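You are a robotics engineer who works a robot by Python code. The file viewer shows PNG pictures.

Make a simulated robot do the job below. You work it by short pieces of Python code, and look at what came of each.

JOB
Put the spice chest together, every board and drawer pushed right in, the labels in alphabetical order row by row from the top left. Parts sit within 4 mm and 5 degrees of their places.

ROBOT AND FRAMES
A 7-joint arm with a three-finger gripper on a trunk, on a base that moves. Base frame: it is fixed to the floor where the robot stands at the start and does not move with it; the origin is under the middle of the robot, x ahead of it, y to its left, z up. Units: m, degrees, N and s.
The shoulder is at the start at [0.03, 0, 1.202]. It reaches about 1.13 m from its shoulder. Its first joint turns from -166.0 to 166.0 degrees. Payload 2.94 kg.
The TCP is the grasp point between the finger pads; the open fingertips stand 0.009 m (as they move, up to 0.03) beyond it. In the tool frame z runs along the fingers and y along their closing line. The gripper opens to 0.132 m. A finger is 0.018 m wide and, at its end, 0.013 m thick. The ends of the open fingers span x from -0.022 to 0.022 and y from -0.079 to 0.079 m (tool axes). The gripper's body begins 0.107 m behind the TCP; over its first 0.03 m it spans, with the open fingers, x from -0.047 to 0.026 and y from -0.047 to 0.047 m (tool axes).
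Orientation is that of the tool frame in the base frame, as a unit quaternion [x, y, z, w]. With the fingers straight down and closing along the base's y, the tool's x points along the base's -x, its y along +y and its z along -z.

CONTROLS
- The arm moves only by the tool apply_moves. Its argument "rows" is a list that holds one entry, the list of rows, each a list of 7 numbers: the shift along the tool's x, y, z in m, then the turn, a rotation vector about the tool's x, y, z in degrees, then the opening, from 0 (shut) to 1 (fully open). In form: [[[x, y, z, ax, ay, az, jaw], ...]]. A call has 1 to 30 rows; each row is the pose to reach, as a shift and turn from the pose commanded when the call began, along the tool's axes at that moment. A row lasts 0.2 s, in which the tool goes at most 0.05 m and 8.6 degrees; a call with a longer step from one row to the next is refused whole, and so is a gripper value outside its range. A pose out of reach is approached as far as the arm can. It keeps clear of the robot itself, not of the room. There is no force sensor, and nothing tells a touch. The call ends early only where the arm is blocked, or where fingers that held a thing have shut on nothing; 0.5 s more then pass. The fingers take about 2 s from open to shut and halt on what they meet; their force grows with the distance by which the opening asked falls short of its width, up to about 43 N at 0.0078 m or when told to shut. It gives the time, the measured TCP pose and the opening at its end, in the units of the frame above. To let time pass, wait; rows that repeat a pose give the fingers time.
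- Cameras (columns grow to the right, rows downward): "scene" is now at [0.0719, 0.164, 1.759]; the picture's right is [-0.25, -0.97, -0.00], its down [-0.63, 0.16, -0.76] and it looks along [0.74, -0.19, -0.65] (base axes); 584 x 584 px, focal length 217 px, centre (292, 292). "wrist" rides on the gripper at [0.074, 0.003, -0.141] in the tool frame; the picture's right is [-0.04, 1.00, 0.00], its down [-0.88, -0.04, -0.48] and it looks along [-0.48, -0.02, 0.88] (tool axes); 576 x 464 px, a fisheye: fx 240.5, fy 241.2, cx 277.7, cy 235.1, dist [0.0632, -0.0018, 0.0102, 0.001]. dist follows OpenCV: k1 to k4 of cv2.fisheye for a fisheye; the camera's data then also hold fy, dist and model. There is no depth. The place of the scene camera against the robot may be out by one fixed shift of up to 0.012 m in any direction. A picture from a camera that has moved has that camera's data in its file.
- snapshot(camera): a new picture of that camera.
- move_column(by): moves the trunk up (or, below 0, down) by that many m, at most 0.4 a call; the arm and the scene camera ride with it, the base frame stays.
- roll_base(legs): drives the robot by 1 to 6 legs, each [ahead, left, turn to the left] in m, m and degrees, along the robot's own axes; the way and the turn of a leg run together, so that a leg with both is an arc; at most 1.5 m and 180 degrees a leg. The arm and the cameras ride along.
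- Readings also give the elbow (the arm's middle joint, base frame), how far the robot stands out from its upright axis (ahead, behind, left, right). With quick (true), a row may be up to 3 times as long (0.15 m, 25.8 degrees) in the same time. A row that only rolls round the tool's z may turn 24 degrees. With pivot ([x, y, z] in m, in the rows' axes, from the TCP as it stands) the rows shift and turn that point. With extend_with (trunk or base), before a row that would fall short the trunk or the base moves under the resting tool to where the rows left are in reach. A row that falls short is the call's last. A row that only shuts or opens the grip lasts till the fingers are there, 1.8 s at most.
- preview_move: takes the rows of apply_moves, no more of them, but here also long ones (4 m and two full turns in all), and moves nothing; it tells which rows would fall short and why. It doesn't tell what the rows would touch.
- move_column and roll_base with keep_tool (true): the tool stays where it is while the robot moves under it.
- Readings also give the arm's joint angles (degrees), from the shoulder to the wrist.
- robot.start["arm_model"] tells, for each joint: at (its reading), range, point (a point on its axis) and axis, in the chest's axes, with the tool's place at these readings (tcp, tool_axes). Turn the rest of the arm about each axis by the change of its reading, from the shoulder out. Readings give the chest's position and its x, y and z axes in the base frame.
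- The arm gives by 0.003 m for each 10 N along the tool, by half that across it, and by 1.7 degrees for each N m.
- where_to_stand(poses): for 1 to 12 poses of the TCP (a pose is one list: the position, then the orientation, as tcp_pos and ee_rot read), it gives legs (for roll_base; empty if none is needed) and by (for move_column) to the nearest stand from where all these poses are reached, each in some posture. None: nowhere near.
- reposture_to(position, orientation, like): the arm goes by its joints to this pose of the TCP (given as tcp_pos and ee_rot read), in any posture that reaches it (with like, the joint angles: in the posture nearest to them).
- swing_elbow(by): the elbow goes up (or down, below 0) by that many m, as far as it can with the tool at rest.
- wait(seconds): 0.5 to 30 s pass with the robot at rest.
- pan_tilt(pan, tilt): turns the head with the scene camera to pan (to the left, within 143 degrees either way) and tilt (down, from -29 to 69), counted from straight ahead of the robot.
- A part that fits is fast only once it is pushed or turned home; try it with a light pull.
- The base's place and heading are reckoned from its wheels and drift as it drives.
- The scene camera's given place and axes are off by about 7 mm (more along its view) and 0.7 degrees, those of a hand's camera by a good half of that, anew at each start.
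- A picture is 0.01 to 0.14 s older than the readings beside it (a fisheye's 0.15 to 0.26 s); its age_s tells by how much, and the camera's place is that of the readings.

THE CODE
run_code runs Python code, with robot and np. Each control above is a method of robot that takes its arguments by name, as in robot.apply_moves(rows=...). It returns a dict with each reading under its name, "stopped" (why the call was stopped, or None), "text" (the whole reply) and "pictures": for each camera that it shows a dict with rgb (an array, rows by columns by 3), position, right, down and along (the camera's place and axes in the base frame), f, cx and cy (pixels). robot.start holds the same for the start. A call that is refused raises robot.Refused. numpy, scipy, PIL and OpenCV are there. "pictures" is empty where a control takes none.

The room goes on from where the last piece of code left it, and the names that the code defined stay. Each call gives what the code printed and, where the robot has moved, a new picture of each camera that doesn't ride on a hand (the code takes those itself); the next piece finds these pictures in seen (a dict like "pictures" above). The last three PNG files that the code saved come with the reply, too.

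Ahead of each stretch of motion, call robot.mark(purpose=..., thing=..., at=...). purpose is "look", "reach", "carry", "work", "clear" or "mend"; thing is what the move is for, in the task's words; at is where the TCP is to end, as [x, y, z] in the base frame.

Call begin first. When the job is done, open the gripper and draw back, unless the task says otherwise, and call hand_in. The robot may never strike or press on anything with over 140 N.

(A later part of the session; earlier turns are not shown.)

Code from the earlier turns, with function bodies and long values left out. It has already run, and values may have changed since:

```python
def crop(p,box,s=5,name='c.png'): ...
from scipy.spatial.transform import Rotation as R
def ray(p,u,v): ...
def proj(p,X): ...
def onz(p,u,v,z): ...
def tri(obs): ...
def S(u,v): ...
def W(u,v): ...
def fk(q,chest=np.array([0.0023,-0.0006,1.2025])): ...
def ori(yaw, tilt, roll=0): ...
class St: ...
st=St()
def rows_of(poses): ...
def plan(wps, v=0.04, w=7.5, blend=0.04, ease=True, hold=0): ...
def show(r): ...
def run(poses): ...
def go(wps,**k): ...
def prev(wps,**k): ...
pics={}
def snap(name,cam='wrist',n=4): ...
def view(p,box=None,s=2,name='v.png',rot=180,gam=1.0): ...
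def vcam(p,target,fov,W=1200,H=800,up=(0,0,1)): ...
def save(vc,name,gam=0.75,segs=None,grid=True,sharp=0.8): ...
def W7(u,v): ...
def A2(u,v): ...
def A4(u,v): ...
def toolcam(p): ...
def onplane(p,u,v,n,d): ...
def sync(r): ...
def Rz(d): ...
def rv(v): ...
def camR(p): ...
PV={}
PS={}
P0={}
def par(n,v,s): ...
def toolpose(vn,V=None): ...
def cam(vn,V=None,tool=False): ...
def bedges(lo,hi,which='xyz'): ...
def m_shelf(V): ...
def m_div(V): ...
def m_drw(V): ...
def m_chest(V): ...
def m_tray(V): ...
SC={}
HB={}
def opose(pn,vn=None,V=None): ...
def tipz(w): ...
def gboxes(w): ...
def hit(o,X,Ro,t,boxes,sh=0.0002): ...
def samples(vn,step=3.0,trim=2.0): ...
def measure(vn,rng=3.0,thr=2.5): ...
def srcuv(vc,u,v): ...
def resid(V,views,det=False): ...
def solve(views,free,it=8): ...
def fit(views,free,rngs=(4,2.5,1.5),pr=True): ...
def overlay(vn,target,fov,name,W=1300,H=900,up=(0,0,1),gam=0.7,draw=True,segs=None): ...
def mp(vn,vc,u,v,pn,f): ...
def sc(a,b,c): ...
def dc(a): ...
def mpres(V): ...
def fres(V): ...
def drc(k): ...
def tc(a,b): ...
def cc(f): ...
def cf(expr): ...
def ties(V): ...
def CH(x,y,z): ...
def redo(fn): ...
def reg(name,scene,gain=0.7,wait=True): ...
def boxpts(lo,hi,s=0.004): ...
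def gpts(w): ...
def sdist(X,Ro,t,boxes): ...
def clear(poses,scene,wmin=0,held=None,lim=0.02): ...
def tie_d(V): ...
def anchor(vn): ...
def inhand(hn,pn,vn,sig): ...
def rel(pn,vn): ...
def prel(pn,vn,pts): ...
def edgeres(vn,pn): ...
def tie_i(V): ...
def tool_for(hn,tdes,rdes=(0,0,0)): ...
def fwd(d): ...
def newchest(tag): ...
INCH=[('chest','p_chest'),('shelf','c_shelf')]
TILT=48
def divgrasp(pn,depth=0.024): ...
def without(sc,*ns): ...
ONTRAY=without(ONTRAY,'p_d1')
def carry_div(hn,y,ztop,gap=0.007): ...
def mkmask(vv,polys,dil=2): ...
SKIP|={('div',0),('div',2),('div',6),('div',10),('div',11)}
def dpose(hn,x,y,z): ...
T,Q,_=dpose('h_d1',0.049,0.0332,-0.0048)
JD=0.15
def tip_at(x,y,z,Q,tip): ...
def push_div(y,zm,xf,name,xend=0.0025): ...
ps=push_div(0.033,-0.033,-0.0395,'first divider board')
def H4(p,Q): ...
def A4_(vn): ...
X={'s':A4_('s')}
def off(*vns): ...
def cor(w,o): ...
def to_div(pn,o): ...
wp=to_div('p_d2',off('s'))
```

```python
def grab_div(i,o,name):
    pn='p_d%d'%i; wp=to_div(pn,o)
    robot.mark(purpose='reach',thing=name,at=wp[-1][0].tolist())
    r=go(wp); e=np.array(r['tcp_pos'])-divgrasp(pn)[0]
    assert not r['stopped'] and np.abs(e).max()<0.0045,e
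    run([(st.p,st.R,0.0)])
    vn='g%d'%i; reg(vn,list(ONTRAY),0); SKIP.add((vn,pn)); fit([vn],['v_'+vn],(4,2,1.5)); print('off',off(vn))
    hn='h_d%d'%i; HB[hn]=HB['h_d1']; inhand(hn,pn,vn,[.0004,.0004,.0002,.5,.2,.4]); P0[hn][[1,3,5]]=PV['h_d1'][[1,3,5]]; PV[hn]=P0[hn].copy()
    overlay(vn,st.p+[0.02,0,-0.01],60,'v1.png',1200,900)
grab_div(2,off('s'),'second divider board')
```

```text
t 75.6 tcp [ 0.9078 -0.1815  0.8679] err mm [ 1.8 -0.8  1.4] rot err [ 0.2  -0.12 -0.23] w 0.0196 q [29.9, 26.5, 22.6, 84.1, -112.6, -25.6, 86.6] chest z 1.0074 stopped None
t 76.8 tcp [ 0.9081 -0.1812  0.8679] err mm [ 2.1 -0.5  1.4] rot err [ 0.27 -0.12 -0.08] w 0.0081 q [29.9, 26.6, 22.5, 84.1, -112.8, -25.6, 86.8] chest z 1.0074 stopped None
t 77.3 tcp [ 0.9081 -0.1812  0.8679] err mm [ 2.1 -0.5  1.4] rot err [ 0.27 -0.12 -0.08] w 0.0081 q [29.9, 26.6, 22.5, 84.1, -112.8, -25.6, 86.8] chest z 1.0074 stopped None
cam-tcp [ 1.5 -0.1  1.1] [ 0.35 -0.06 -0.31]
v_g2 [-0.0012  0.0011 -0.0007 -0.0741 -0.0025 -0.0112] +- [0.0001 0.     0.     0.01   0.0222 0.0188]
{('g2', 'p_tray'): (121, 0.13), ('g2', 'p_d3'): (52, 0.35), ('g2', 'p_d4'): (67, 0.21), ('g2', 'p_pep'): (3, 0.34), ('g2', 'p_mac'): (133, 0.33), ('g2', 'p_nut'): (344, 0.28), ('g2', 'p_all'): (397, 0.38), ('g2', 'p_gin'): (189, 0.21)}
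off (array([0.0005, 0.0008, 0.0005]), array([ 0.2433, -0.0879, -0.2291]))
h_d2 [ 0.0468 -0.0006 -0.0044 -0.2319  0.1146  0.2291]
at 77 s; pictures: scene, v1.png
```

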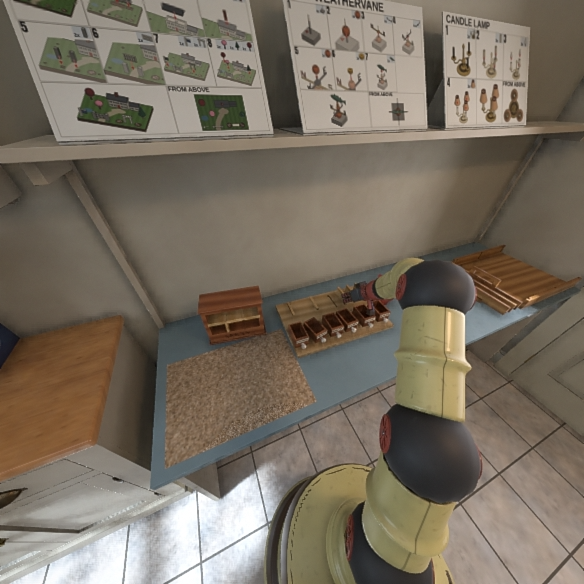

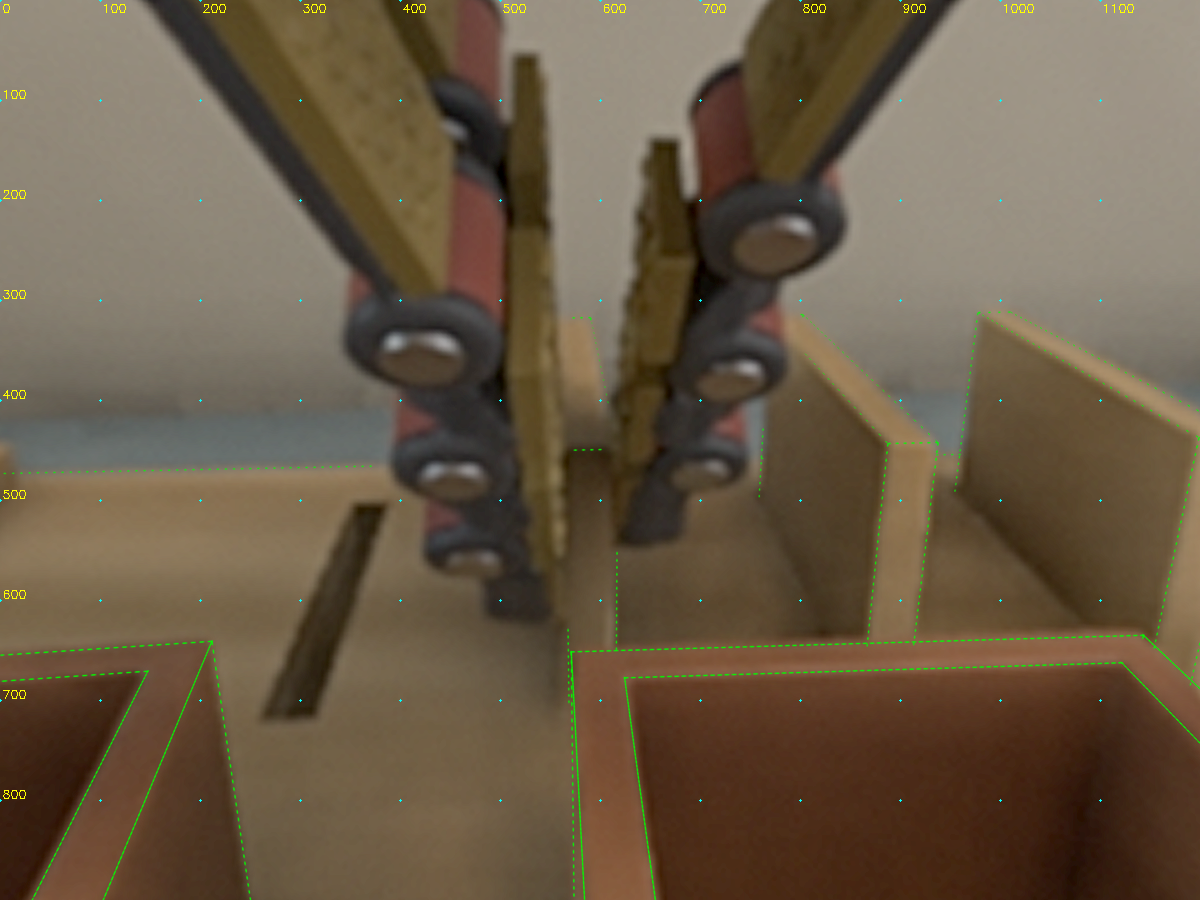

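```python
def bring_div(i,y,z,o,name):
    global ONTRAY
    hn='h_d%d'%i; ONTRAY=without(ONTRAY,'p_d%d'%i)
    T,Qc=tool_for(hn,(-0.044-0.007,y,z)); P=st.p.copy(); Q0=st.R; zc=max(0.955,T[2])
    wp=[(P+[0,0,0.018],Q0,0,0.012),(np.array([P[0]-0.012,P[1]+0.005,0.945]),Q0,0),((0.75,0.10,zc+0.003),ori(3,TILT,0),0),((T[0]-0.012,0.19,zc-0.003 if T[2]<0.95 else zc),Qc,0)]
    wp+=[cor(w,o) for w in[(T+fwd(-0.014)+[0,-0.015,0.003],Qc,0),(T+fwd(-0.008),Qc,0,0.015),(T,Qc,0,0.007)]]
    res=clear(plan(wp),INCH+ONTRAY,0.008,('div',hn)); r=prev(wp); assert 'every row is in reach' in r['text']
    robot.mark(purpose='carry',thing=name,at=T.tolist())
    go(wp); vn='t%d'%i; reg(vn,INCH+[('tray','p_tray'),('drw','p_clo'),('div',hn)],0); SKIP.add((vn,'p_tray')); SKIP.add((vn,'p_clo')); PS['v_'+vn]=np.array([.002,.002,.001,.1,.15,.3])
    fit([vn],['v_'+vn],(5,3),False); fit([vn],['v_'+vn,hn]+[pn for m,pn in INCH[1:]],(2.5,1.5,1.5)); print('off',off(vn))
    prel(hn,vn,[(.044,0,0),(.044,0,-.055)]); edgeres(vn,hn)
    overlay(vn,CH(0,y*.5,-0.01),62,'v1.png',1400,1100,gam=0.55); overlay(vn,CH(-0.02,y,z-0.015),25,'v2.png',900,1100,gam=0.5)
bring_div(2,-0.0336,-0.0047,off('v'),'second divider board')
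```

```text
clearances mm {('fingers', 'p_tray'): (16.5, 1), ('held', 'p_tray'): (-5.0, 1), ('held', 'table'): (5.9, 1), ('held', 'p_chest'): (7.1, 20), ('held', 'c_shelf'): (8.8, 20)} rows 20
20 every row is in reach
t 82.4 tcp [0.7399 0.3039 0.917 ] err mm [ 1.9 -0.7  0.2] rot err [-0.07 -0.38 -0.32] w 0.0081 q [-26.9, 0.0, 25.9, 116.2, -93.8, 18.0, 113.8] chest z 1.0119 stopped None
t 82.9 tcp [0.7395 0.3043 0.9172] err mm [ 1.5 -0.3  0.4] rot err [-0.17 -0.38 -0.36] w 0.0081 q [-27.0, 0.1, 25.8, 116.3, -93.6, 18.0, 113.7] chest z 1.0119 stopped None
cam-tcp [ 0.6 -0.5 -0.4] [-0.07 -0.38 -0.3 ]
v_t2 [-0.0024  0.0006 -0.0006  0.0533 -0.0845  0.1903] +- [0.0003 0.0005 0.0002 0.051  0.1118 0.1922]
h_d2 [ 0.0467 -0.0002 -0.0043  0.2984  0.1291  0.0105] +- [0.0004 0.0002 0.0002 0.3039 0.1926 0.2641]
c_shelf [ 0.0461 -0.0005 -0.0003  0.      0.      0.0012] +- [0.0006 0.0002 0.0002 0.     0.     0.2657]
c_d1 [ 0.0457  0.0333 -0.0055  0.      0.      0.    ] +- [0.0013 0.0004 0.0004 0.     0.     0.    ]
{('t2', 'p_chest'): (212, 0.1), ('t2', 'c_shelf'): (73, 0.17), ('t2', 'c_d1'): (35, 0.15), ('t2', 'h_d2'): (39, 0.18)}
off (array([-0.0014,  0.0002, -0.0006]), array([-0.059 , -0.4631, -0.1388]))
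h_d2 rot [-0.48 -0.15 -0.36] origin [-52.14 -35.7   -4.85]
   (0.044, 0, 0) [ -8.15 -35.98  -4.73]
   (0.044, 0, -0.055) [ -8.   -36.43 -59.73]
1 [[-44, -4, 0], [44, -4, 0]] 9 du,dv [ 0.08 -0.02] sd 0.24 w 0.97
4 [[-44, -4, -55], [-44, 4, -55]] 3 du,dv [-0.02 -0.49] sd 0.61 w 0.75
5 [[-44, -4, 0], [-44, 4, 0]] 2 du,dv [0.03 1.  ] sd 0.23 w 0.67
7 [[44, -4, 0], [44, 4, 0]] 1 du,dv [-0.   -0.02] sd 0.0 w 1.0
8 [[-44, -4, -55], [-44, -4, 0]] 15 du,dv [ 0.01 -0.  ] sd 0.25 w 0.99
9 [[-44, 4, -55], [-44, 4, 0]] 9 du,dv [-0.04  0.  ] sd 0.31 w 0.99
at 83 s; pictures: scene, v1.png, v2.png
```

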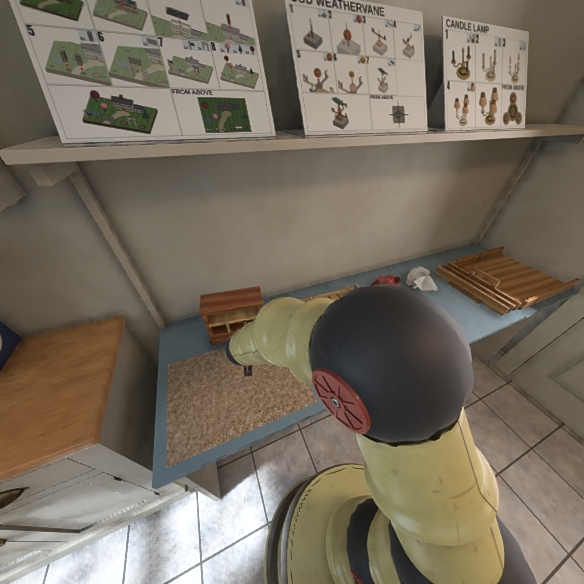

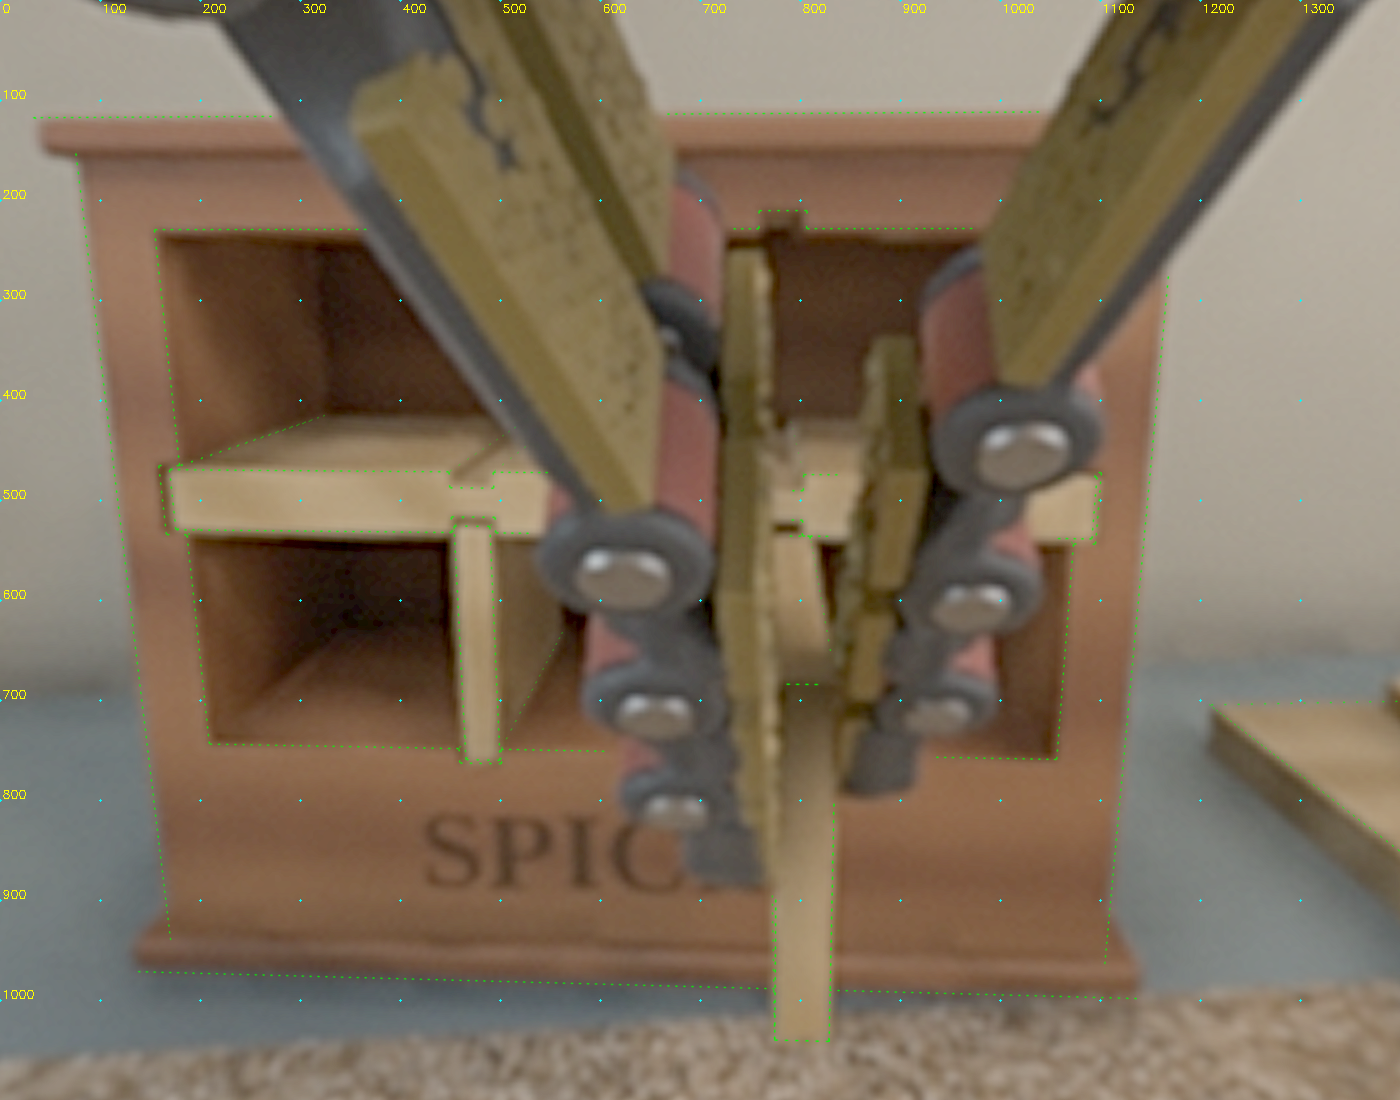

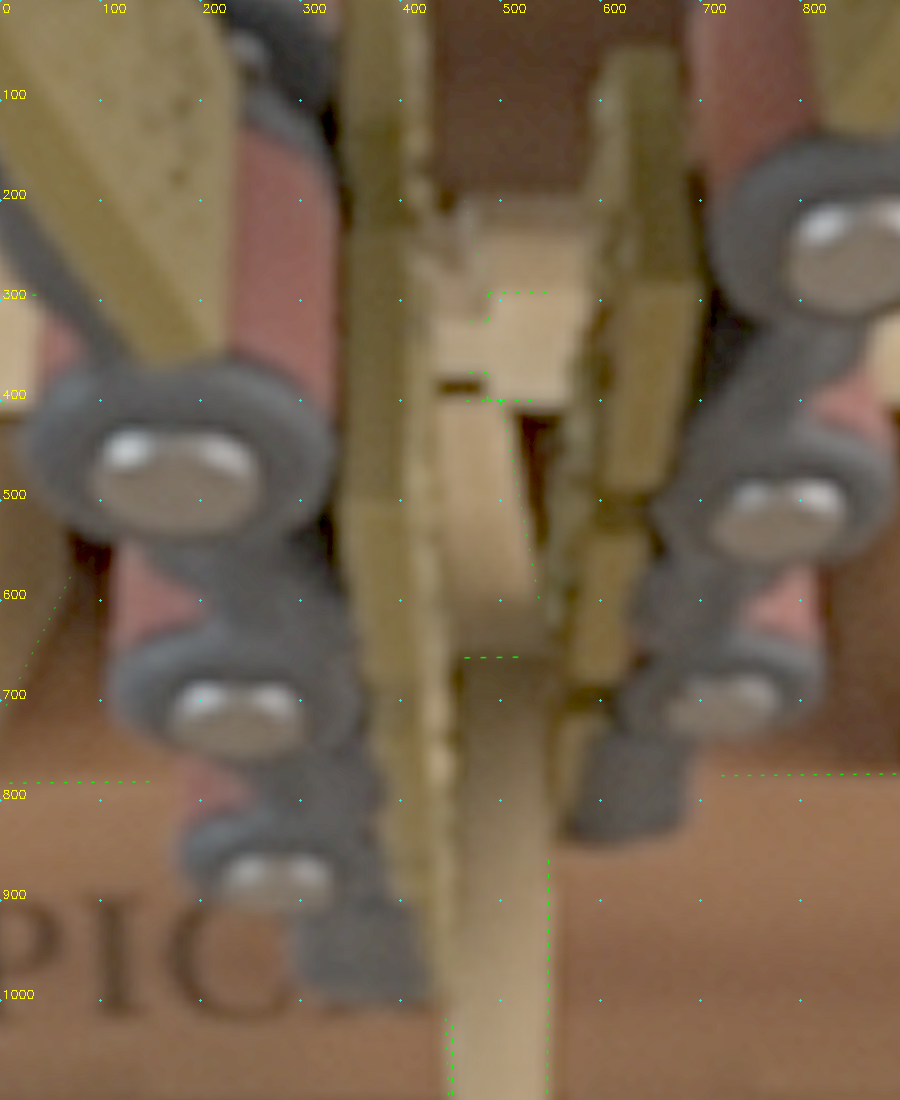

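```python
def look_again(vn,src,hn,pts):
    reg(vn,SC[src],0); SKIP.add((vn,'p_tray')); SKIP.add((vn,'p_clo')); P0['v_'+vn]=PV['v_'+src].copy(); PV['v_'+vn]=PV['v_'+src].copy(); PS['v_'+vn]=np.array([.001,.001,.001,.08,.08,.08])
    fit([vn],['v_'+vn],(3,2,1.5),False); print('v',PV['v_'+vn],'off',off(vn),resid(PV,[vn],True)); prel(hn,vn,pts)
DP=[(.044,0,0),(.044,0,-.055)]
y,z=-0.0336,-0.0047
run([cor(dpose('h_d2',x,y,z),off('t2')) for x in(-0.005,-0.0025)])
look_again('u2','t2','h_d2',DP)
```

```text
t 83.6 tcp [0.7458 0.307  0.9182] err mm [2.2 0.6 1.1] rot err [ 0.04 -0.06  0.04] w 0.0081 q [-26.3, 1.2, 24.7, 115.9, -92.4, 16.7, 111.9] chest z 1.0119 stopped None
t 84.1 tcp [0.7456 0.307  0.9184] err mm [2.  0.6 1.3] rot err [ 0.04 -0.06  0.04] w 0.0081 q [-26.3, 1.1, 24.8, 115.8, -92.5, 16.8, 112.0] chest z 1.0119 stopped None
cam-tcp [ 1.7 -0.7  1. ] [ 0.06 -0.02 -0.21]
v [-0.0022  0.0002 -0.0013  0.0061 -0.1308  0.209 ] off (array([-0.0004, -0.    , -0.0002]), array([ 0.0586, -0.1676,  0.095 ])) {('u2', 'p_chest'): (224, 0.1), ('u2', 'c_shelf'): (84, 0.17), ('u2', 'c_d1'): (37, 0.2), ('u2', 'h_d2'): (39, 0.21)}
h_d2 rot [0.12 0.29 0.23] origin [-45.51 -33.63  -4.46]
   (0.044, 0, 0) [ -1.51 -33.45  -4.68]
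   (0.044, 0, -0.055) [ -1.79 -33.33 -59.68]
at 84 s; pictures: scene
```

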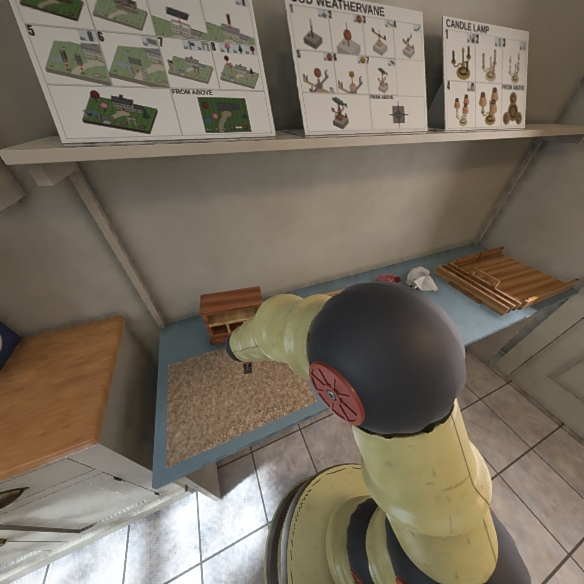

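```python
def slide_in(hn,vn,lead,y,z,depth,name,jaw=0,v=0.011):
    # straight along the chest's axis; lead = point on the part's leading edge, wanted at (y,z)
    Ro,t=rel(hn,vn); L=Ro@np.array(lead)+t; Rc=opose('p_chest')[0]; P=st.p.copy(); Q=st.R
    at=lambda x:(P+Rc@np.array([x-L[0],y-L[1],z-L[2]]),Q,jaw)
    robot.mark(purpose='work',thing=name,at=at(depth)[0].tolist())
    e0=np.array(st.r['tcp_pos'])-st.p
    r=run([at(x) for x in(max(L[0]+0.0012,-0.001),0.002,0.005)]); e1=np.array(r['tcp_pos'])-st.p
    print('lag mm',((e1-e0)*1000).round(1)); assert (e1-e0)[0]>-0.002 and not r['stopped'],'maybe blocked'
    r=go([at(depth)+(v,)]); e1=np.array(r['tcp_pos'])-st.p
    print('lag mm',((e1-e0)*1000).round(1)); assert (e1-e0)[0]>-0.003 and not r['stopped'],'maybe jammed'
def push_div(y,zm,xf,name,o,xend=0.0012):
    Q=ori(PV['p_chest'][5],TILT,0); tip=np.array([-0.021,JD*0.066+0.004,0.029]); P=st.p.copy()
    E=tip_at(xend,y,zm,Q,tip)
    robot.mark(purpose='work',thing=name,at=E.tolist())
    first=[(P,st.R,JD)]; st.jaw=JD
    wp=[(tip_at(xf-0.009,y+tip[1],zm+0.008,Q,tip),Q,JD,0.018),(tip_at(xf-0.009,y,zm,Q,tip),Q,JD,0.01),(tip_at(xf-0.002,y,zm,Q,tip),Q,JD,0.006),(tip_at(-0.005,y,zm,Q,tip),Q,JD,0.011),(E,Q,JD,0.004)]
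    return run(first+plan([cor(w,o) for w in wp]))
def after_push(i,y,ztop,src):
    par('c_d%d'%i,[0.0455,y,ztop,0,0,0],np.array([.004,.0007,.0004,0,0,0])); INCH.append(('div','c_d%d'%i)); vn='w%d'%i
    reg(vn,list(INCH),0); P0['v_'+vn]=PV['v_'+src].copy(); PV['v_'+vn]=PV['v_'+src].copy(); PS['v_'+vn]=np.array([.002,.001,.001,.1,.1,.2])
    fit([vn],['v_'+vn],(4,2,1.5)); print('off',off(vn)); overlay(vn,CH(0,y*.5,-0.01),80,'v1.png',1400,1100,gam=0.55)
slide_in('h_d2','u2',(.044,0,0),y,z,0.050,'second divider board')
push_div(y,-0.033,-0.038,'second divider board',off('u2'))
after_push(2,y,-0.0055,'u2')
```

```text
t 85.0 tcp [0.7531 0.3059 0.9169] err mm [ 2.9 -0.5 -0.2] rot err [ 0.04 -0.17  0.03] w 0.0081 q [-26.0, 1.9, 24.6, 115.0, -92.3, 16.6, 111.6] chest z 1.0119 stopped None
lag mm [ 1.  -1.1 -1.5]
t 86.6 tcp [0.7974 0.3078 0.9177] err mm [2.3 0.6 0.6] rot err [ 0.04 -0.06  0.04] w 0.0081 q [-23.6, 8.0, 20.9, 110.9, -88.0, 15.0, 105.1] chest z 1.0106 stopped None
lag mm [ 0.3  0.1 -0.7]
t 90.0 tcp [0.8013 0.2945 0.8918] err mm [-1.   0.9  0.2] rot err [ 0.05 -0.11  0.09] w 0.0196 q [-21.9, 6.8, 27.6, 107.8, -100.0, 14.0, 116.3] chest z 1.0098 stopped None
t 90.5 tcp [0.8015 0.2944 0.8917] err mm [-0.8  0.8  0.1] rot err [ 0.18 -0.11  0.38] w 0.0196 q [-21.8, 6.8, 27.7, 107.7, -100.1, 13.9, 116.3] chest z 1.0098 stopped None
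cam-tcp [-0.5 -0.2 -1.2] [ 0.11 -0.14  0.17]
v_w2 [-0.0019  0.0001 -0.0003  0.0486 -0.1802  0.3481] +- [0.0002 0.0002 0.0001 0.0482 0.0741 0.1114]
{('w2', 'p_chest'): (195, 0.1), ('w2', 'c_shelf'): (70, 0.23), ('w2', 'c_d1'): (24, 0.21)}
off (array([-0.0025,  0.0003, -0.001 ]), array([ 0.1881, -0.3068,  0.6052]))
at 91 s; pictures: scene, v1.png
```

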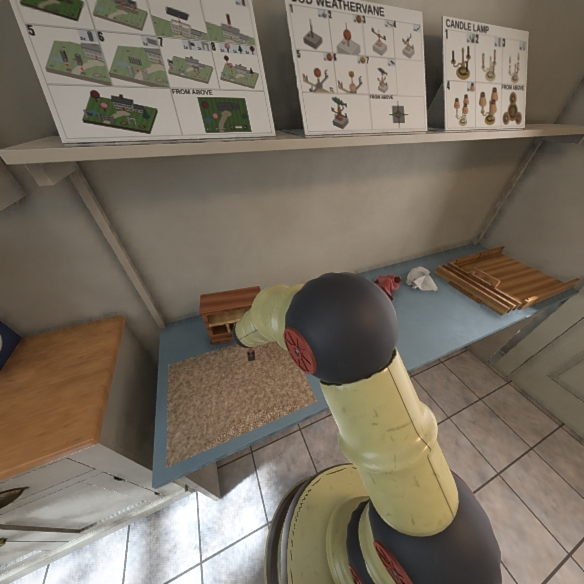

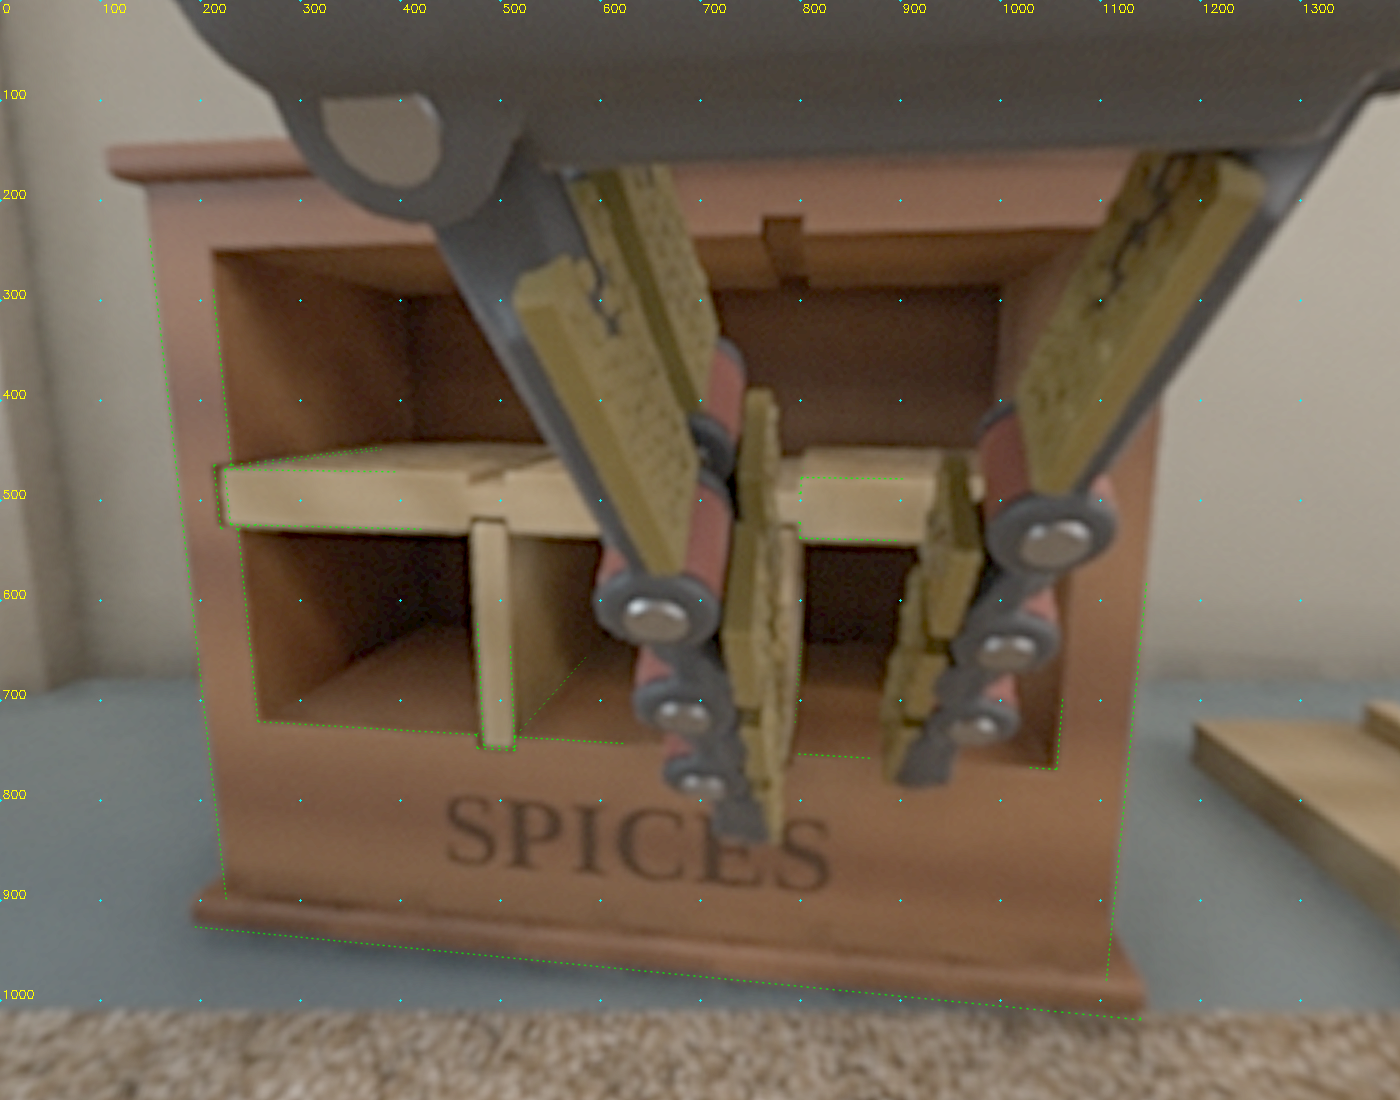

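```python
grab_div(3,off('s','g2','g2'),'third divider board')
```

```text
t 95.6 tcp [ 0.9134 -0.2324  0.8684] err mm [ 2.1 -1.7  2.2] rot err [ 0.32 -0.44  0.09] w 0.0196 q [33.6, 31.3, 20.2, 79.4, -116.5, -29.1, 87.8] chest z 1.0104 stopped None
t 96.8 tcp [ 0.9139 -0.232   0.8683] err mm [ 2.6 -1.3  2.1] rot err [-0.2  -0.25  0.14] w 0.0079 q [33.4, 31.3, 20.1, 79.5, -117.0, -28.7, 88.2] chest z 1.0104 stopped None
t 97.3 tcp [ 0.9139 -0.232   0.8683] err mm [ 2.6 -1.3  2.1] rot err [-0.2  -0.25  0.14] w 0.0079 q [33.4, 31.3, 20.1, 79.5, -117.0, -28.7, 88.2] chest z 1.0104 stopped None
cam-tcp [ 0.9 -1.7  0.2] [-0.15 -0.27 -0.08]
v_g3 [-0.0012  0.0018 -0.0006 -0.0651  0.0902  0.046 ] +- [0.0001 0.     0.     0.0124 0.0252 0.0211]
{('g3', 'p_tray'): (126, 0.15), ('g3', 'p_d4'): (50, 0.34), ('g3', 'p_mac'): (35, 0.35), ('g3', 'p_nut'): (197, 0.49), ('g3', 'p_all'): (349, 0.3), ('g3', 'p_gin'): (372, 0.39)}
off (array([0.0004, 0.0003, 0.0004]), array([-0.2355, -0.1703,  0.0564]))
h_d3 [ 0.0473  0.0001 -0.0038  0.408   0.0662 -0.2087]
at 97 s; pictures: scene, v1.png
```

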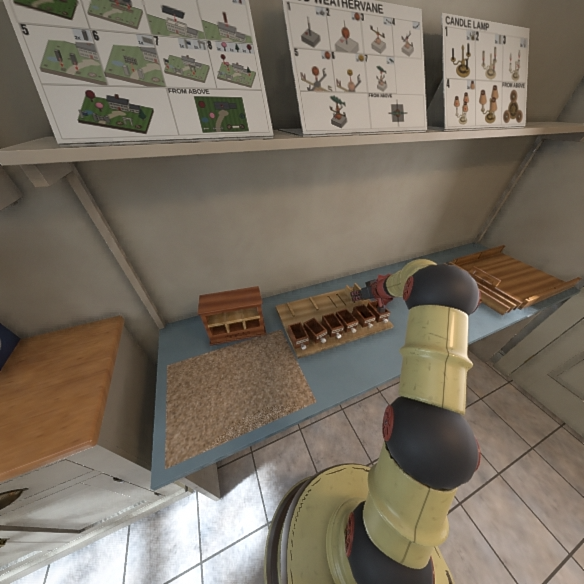

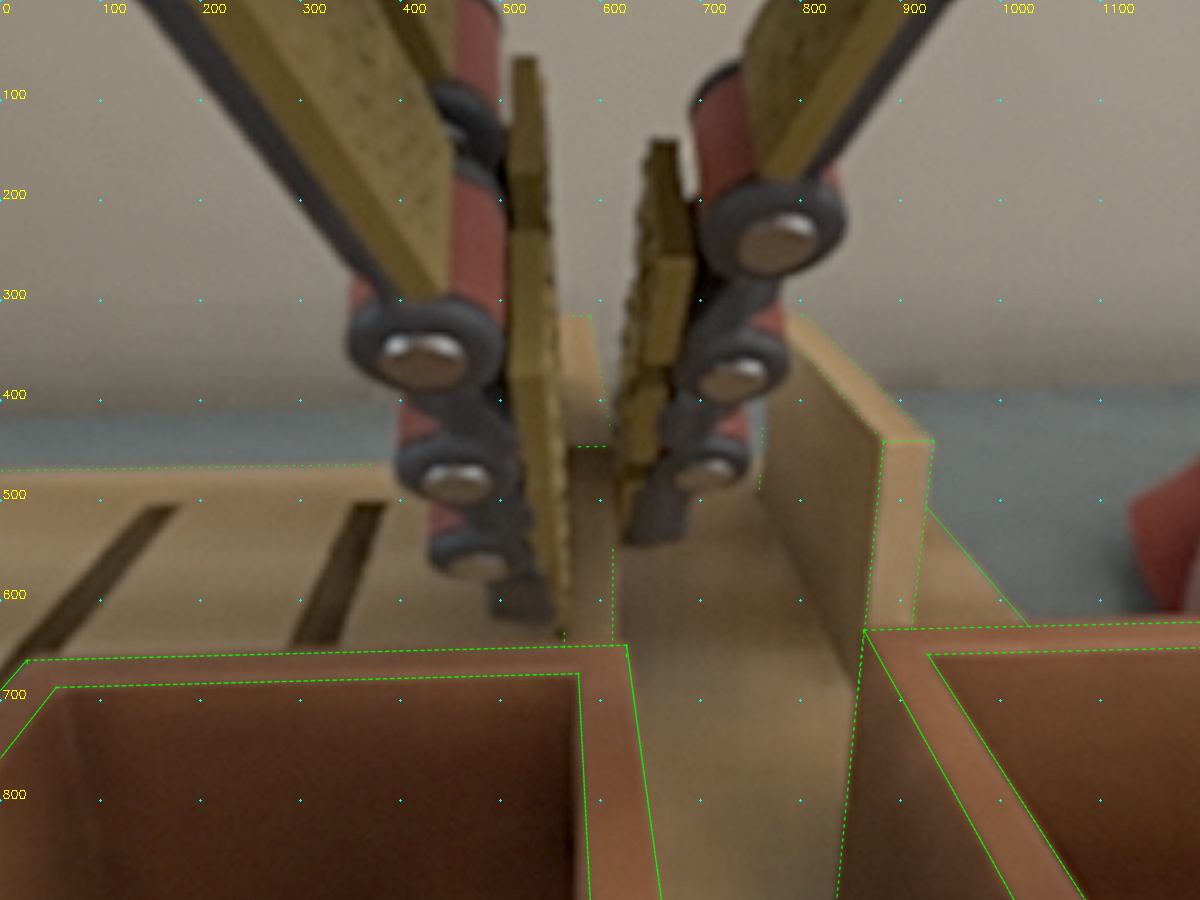

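```python
y,z=0.0332,0.0593
bring_div(3,y,z,off('v','u2','t'),'third divider board')
```

```text
clearances mm {('fingers', 'p_tray'): (16.2, 1), ('held', 'p_tray'): (-5.3, 1), ('held', 'table'): (6.1, 1), ('held', 'p_chest'): (6.9, 23), ('held', 'c_shelf'): (9.0, 23), ('held', 'c_d1'): (13.1, 23)} rows 23
23 would fall short: row 14, 15, 16, 17, 18, 19 (row 14: the arm can't take that pose from this posture; short by 0.007 m and 0.0 degrees; another posture of the arm reaches the last pose; with extend_with the robot looks for a place from which the rows are in reach)
Traceback (most recent call last):
  File "code53", line 3, in <module>
    bring_div(3,y,z,off('v','u2','t'),'third divider board')
    ~~~~~~~~~^^^^^^^^^^^^^^^^^^^^^^^^^^^^^^^^^^^^^^^^^^^^^^^
  File "code49", line 8, in bring_div
    res=clear(plan(wp),INCH+ONTRAY,0.008,('div',hn)); r=prev(wp); assert 'every row is in reach' in r['text']
                                                                         ^^^^^^^^^^^^^^^^^^^^^^^^^^^^^^^^^^^^
AssertionError
at 97 s; pictures: scene
```

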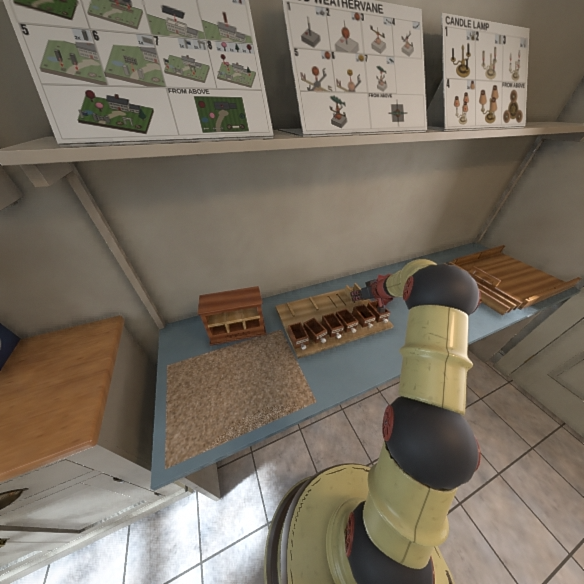

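```python
def bring_div(i,y,z,o,name):
    global ONTRAY
    hn='h_d%d'%i; ONTRAY=without(ONTRAY,'p_d%d'%i)
    T,Qc=tool_for(hn,(-0.044-0.007,y,z)); P=st.p.copy(); Q0=st.R
    for z1,z2 in[(0.955,0.955),(0.95,0.95),(0.945,0.945)]:
        wp=[(P+[0,0,0.018],Q0,0,0.012),(np.array([P[0]-0.012,P[1]+0.005,0.943]),Q0,0),((0.75,0.10,z1),ori(3,TILT,0),0),((T[0]-0.012,0.19,z2),Qc,0)]
        wp+=[cor(w,o) for w in[(T+fwd(-0.014)+[0,-0.015,-0.002],Qc,0),(T+fwd(-0.008),Qc,0,0.015),(T,Qc,0,0.007)]]
        r=prev(wp)
        if 'every row is in reach' in r['text']: break
    res=clear(plan(wp),INCH+ONTRAY,0.008,('div',hn)); assert 'every row is in reach' in r['text']
    robot.mark(purpose='carry',thing=name,at=T.tolist())
    go(wp); vn='t%d'%i; reg(vn,INCH+[('tray','p_tray'),('drw','p_clo'),('div',hn)],0); SKIP.add((vn,'p_tray')); SKIP.add((vn,'p_clo')); PS['v_'+vn]=np.array([.002,.002,.001,.1,.15,.3])
    fit([vn],['v_'+vn],(5,3),False); fit([vn],['v_'+vn,hn]+[pn for m,pn in INCH[1:]],(2.5,1.5,1.5)); print('off',off(vn))
    prel(hn,vn,[(.044,0,0),(.044,0,-.055)]); edgeres(vn,hn)
    overlay(vn,CH(0,y*.5,-0.0),62,'v1.png',1400,1100,gam=0.55); overlay(vn,CH(-0.02,y,z-0.025),28,'v2.png',900,1100,gam=0.5)
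bring_div(3,y,z,off('v','u2','t'),'third divider board')
```

```text
23 every row is in reach
clearances mm {('fingers', 'p_tray'): (16.2, 1), ('held', 'p_tray'): (-5.2, 1), ('held', 'table'): (6.1, 1), ('held', 'p_chest'): (6.9, 23), ('held', 'c_shelf'): (9.0, 23), ('held', 'c_d1'): (13.1, 23)} rows 23
t 103.0 tcp [0.7377 0.3715 0.9792] err mm [ 1.4 -0.1 -1. ] rot err [-0.01  0.08 -0.13] w 0.0079 q [-34.3, 2.7, 16.4, 113.5, -65.2, 24.5, 89.3] chest z 1.01 stopped None
t 103.5 tcp [0.7377 0.3718 0.9791] err mm [ 1.4  0.2 -1.1] rot err [-0.12  0.08 -0.17] w 0.0079 q [-34.3, 2.7, 16.4, 113.5, -65.3, 24.5, 89.3] chest z 1.01 stopped None
cam-tcp [ 1.9 -0.8  0.1] [-0.17  0.09 -0.34]
v_t3 [-0.0022  0.0006 -0.0001  0.0372 -0.0443  0.1814] +- [0.0003 0.0004 0.0002 0.0592 0.1081 0.1546]
h_d3 [ 0.0473 -0.0001 -0.0038  0.3048  0.1131  0.0921] +- [0.0003 0.0002 0.0002 0.2951 0.1863 0.2463]
c_shelf [ 0.046  -0.0003 -0.0004  0.      0.      0.0115] +- [0.0006 0.0003 0.0003 0.     0.     0.1962]
c_d1 [ 0.0461  0.0335 -0.0055  0.      0.      0.    ] +- [0.0014 0.0003 0.0004 0.     0.     0.    ]
c_d2 [ 0.0455 -0.034  -0.0055  0.      0.      0.    ] +- [0.001  0.0003 0.0004 0.     0.     0.    ]
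{('t3', 'p_chest'): (237, 0.11), ('t3', 'c_shelf'): (89, 0.18), ('t3', 'c_d1'): (8, 0.17), ('t3', 'c_d2'): (28, 0.21), ('t3', 'h_d3'): (38, 0.13)}
off (array([-0.0005,  0.0002, -0.0004]), array([-0.1158,  0.0415, -0.0918]))
h_d3 rot [-0.34  0.35 -0.08] origin [-51.32  31.63  58.93]
   (0.044, 0, 0) [-7.32 31.56 58.66]
   (0.044, 0, -0.055) [-7.66 31.24  3.67]
1 [[-44, -4, 0], [44, -4, 0]] 9 du,dv [ 0.07 -0.02] sd 0.11 w 1.0
4 [[-44, -4, -55], [-44, 4, -55]] 3 du,dv [-0.  -0.1] sd 0.16 w 1.0
5 [[-44, -4, 0], [-44, 4, 0]] 2 du,dv [0.02 0.46] sd 0.08 w 0.88
7 [[44, -4, 0], [44, 4, 0]] 1 du,dv [-0.   -0.06] sd 0.0 w 1.0
8 [[-44, -4, -55], [-44, -4, 0]] 15 du,dv [-0.09  0.  ] sd 0.15 w 1.0
9 [[-44, 4, -55], [-44, 4, 0]] 8 du,dv [ 0.04 -0.  ] sd 0.32 w 0.79
at 103 s; pictures: scene, v1.png, v2.png
```

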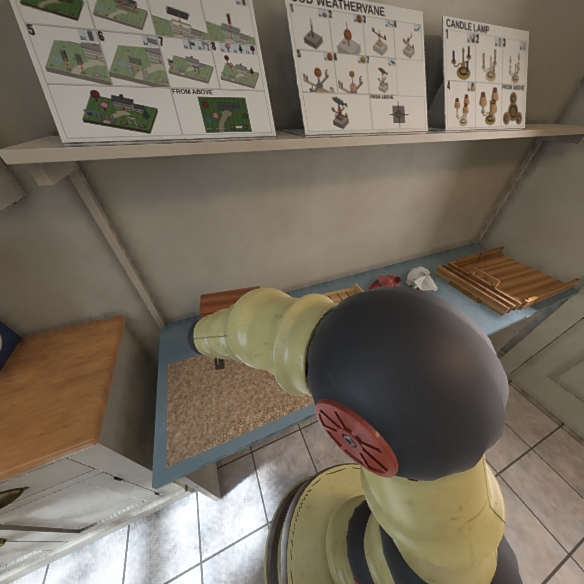

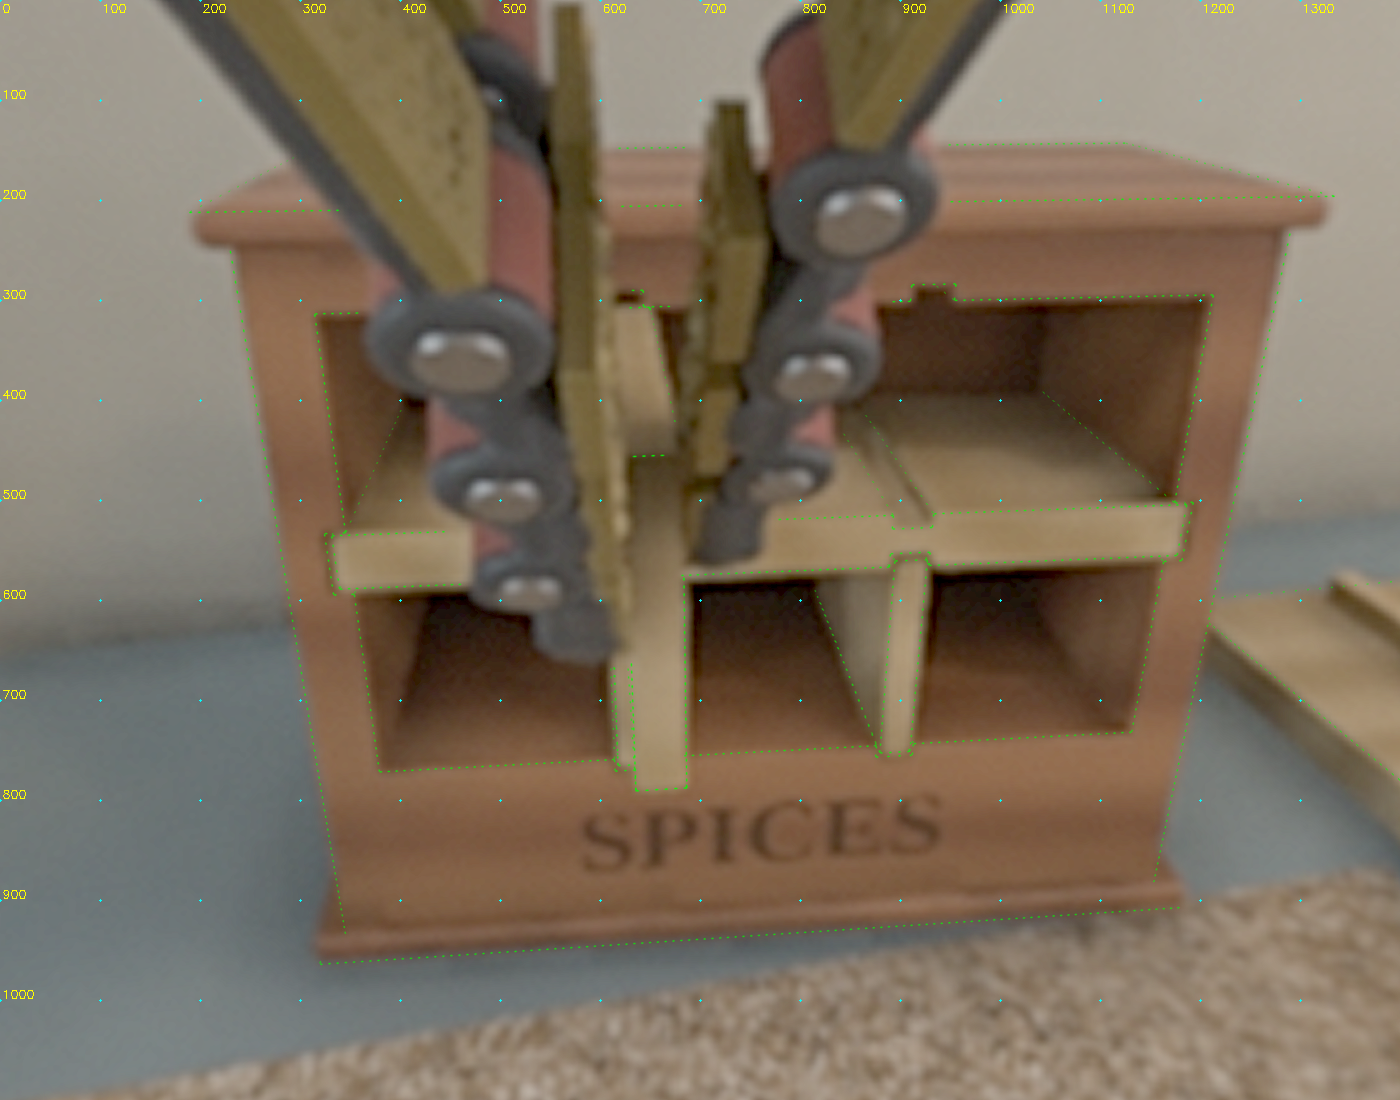

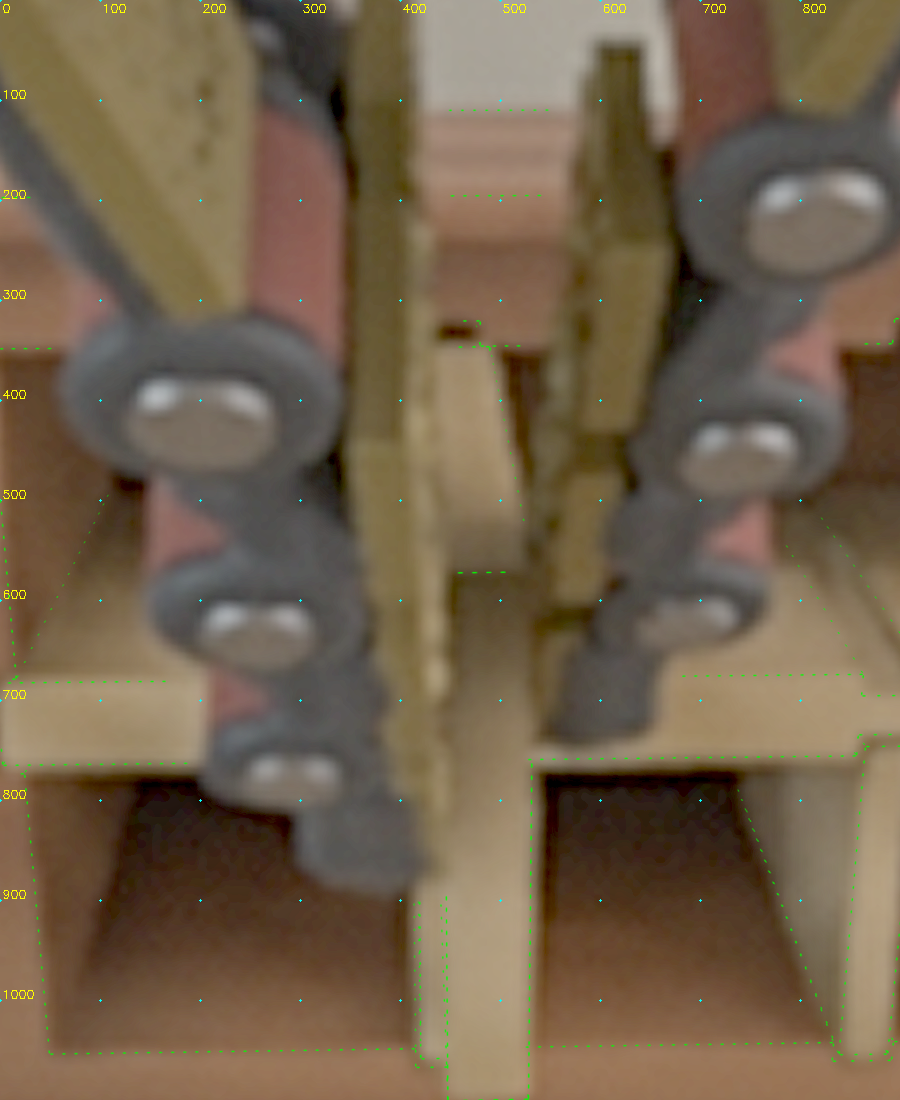

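```python
def line_up(hn,vn,lead,y,z,xs=(-0.005,-0.003),gain=0.65,jaw=0):
    Ro,t=rel(hn,vn); L=Ro@np.array(lead)+t; Rc,tc_=opose('p_chest'); Rt,tt=toolpose(vn)
    dR=R.from_rotvec(-gain*(Rc@R.from_matrix(Ro).as_rotvec())); arm=Rc@L+tc_-tt; P=st.p+arm-dR.apply(arm); Q=dR*st.R
    return run([(P+Rc@np.array([x-L[0],y-L[1],z-L[2]]),Q,jaw) for x in xs])
def aligned(hn,vn,lead,y,z,tol=0.0009,rtol=0.7):
    Ro,t=rel(hn,vn); L=Ro@np.array(lead)+t
    assert abs(L[1]-y)<tol and abs(L[2]-z)<tol and np.abs(R.from_matrix(Ro).as_rotvec(degrees=True)).max()<rtol,'not aligned'
def finish_div(i,y,z,name):
    hn='h_d%d'%i; lead=(.044,0,-.0275); zm=z-.0275
    line_up(hn,'t%d'%i,lead,y,zm); look_again('u%d'%i,'t%d'%i,hn,DP); aligned(hn,'u%d'%i,lead,y,zm)
    slide_in(hn,'u%d'%i,lead,y,zm,0.050,name)
    push_div(y,zm-0.001,-0.038,name,off('u%d'%i)); after_push(i,y,z-0.0012,'u%d'%i)
clear([dpose('h_d3',0.05,y,z)],INCH,0.008)
finish_div(3,y,z,'third divider board')
```

```text
clearances mm {('fingers', 'p_chest'): (6.0, 1)} rows 1
t 104.1 tcp [0.7408 0.373  0.9799] err mm [ 0.2 -0.3 -0.6] rot err [-0.08 -0.16 -0.25] w 0.0079 q [-34.3, 2.8, 17.0, 112.9, -66.6, 24.3, 90.7] chest z 1.01 stopped None
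t 104.6 tcp [0.7407 0.373  0.98  ] err mm [ 0.1 -0.3 -0.5] rot err [-0.08 -0.16 -0.25] w 0.0079 q [-34.3, 2.7, 17.0, 112.9, -66.7, 24.2, 90.8] chest z 1.01 stopped None
cam-tcp [1.3 0.2 0.1] [ 0.03 -0.14 -0.28]
v [-0.0022  0.0002 -0.0003  0.0341 -0.0724  0.1917] off (array([-0.0013,  0.0002, -0.0004]), array([ 0.0156, -0.2234, -0.0787])) {('u3', 'p_chest'): (243, 0.12), ('u3', 'c_shelf'): (89, 0.17), ('u3', 'c_d1'): (8, 0.24), ('u3', 'c_d2'): (28, 0.21), ('u3', 'h_d3'): (32, 0.13)}
h_d3 rot [ 0.01 -0.15 -0.02] origin [-47.73  33.25  59.64]
   (0.044, 0, 0) [-3.73 33.24 59.75]
   (0.044, 0, -0.055) [-3.59 33.25  4.75]
t 105.6 tcp [0.751  0.3725 0.9786] err mm [ 1.7 -0.9 -1.4] rot err [ 0.02 -0.16 -0.21] w 0.0079 q [-33.7, 3.7, 16.8, 112.0, -66.2, 23.9, 89.8] chest z 1.01 stopped None
lag mm [ 1.6 -0.6 -1. ]
t 107.1 tcp [0.7974 0.3746 0.98  ] err mm [ 3.1  0.4 -0. ] rot err [-0.04 -0.16 -0.36] w 0.0079 q [-30.9, 9.0, 14.8, 107.0, -62.4, 22.8, 83.8] chest z 1.0112 stopped None
lag mm [3.1 0.7 0.4]
t 110.2 tcp [0.8014 0.359  0.9562] err mm [-0.7 -1.2  0.6] rot err [-0.33  0.04  0.15] w 0.0196 q [-28.9, 8.9, 18.1, 106.4, -66.5, 20.0, 86.5] chest z 1.0106 stopped None
t 110.7 tcp [0.8018 0.3593 0.9563] err mm [-0.3 -0.9  0.7] rot err [-0.33  0.04  0.15] w 0.0196 q [-28.8, 9.0, 18.1, 106.4, -66.4, 19.9, 86.4] chest z 1.0106 stopped None
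cam-tcp [-1.4 -1.8 -0.1] [-0.32  0.11  0.16]
v_w3 [-0.0026  0.0016 -0.0003  0.0832 -0.1326  0.2193] +- [0.0001 0.0002 0.0001 0.0467 0.0698 0.084 ]
{('w3', 'p_chest'): (285, 0.1), ('w3', 'c_shelf'): (125, 0.18), ('w3', 'c_d1'): (24, 0.24), ('w3', 'c_d2'): (36, 0.28)}
off (array([-0.0035,  0.0001, -0.0001]), array([-0.2409, -0.0476,  0.3765]))
at 111 s; pictures: scene, v1.png
```

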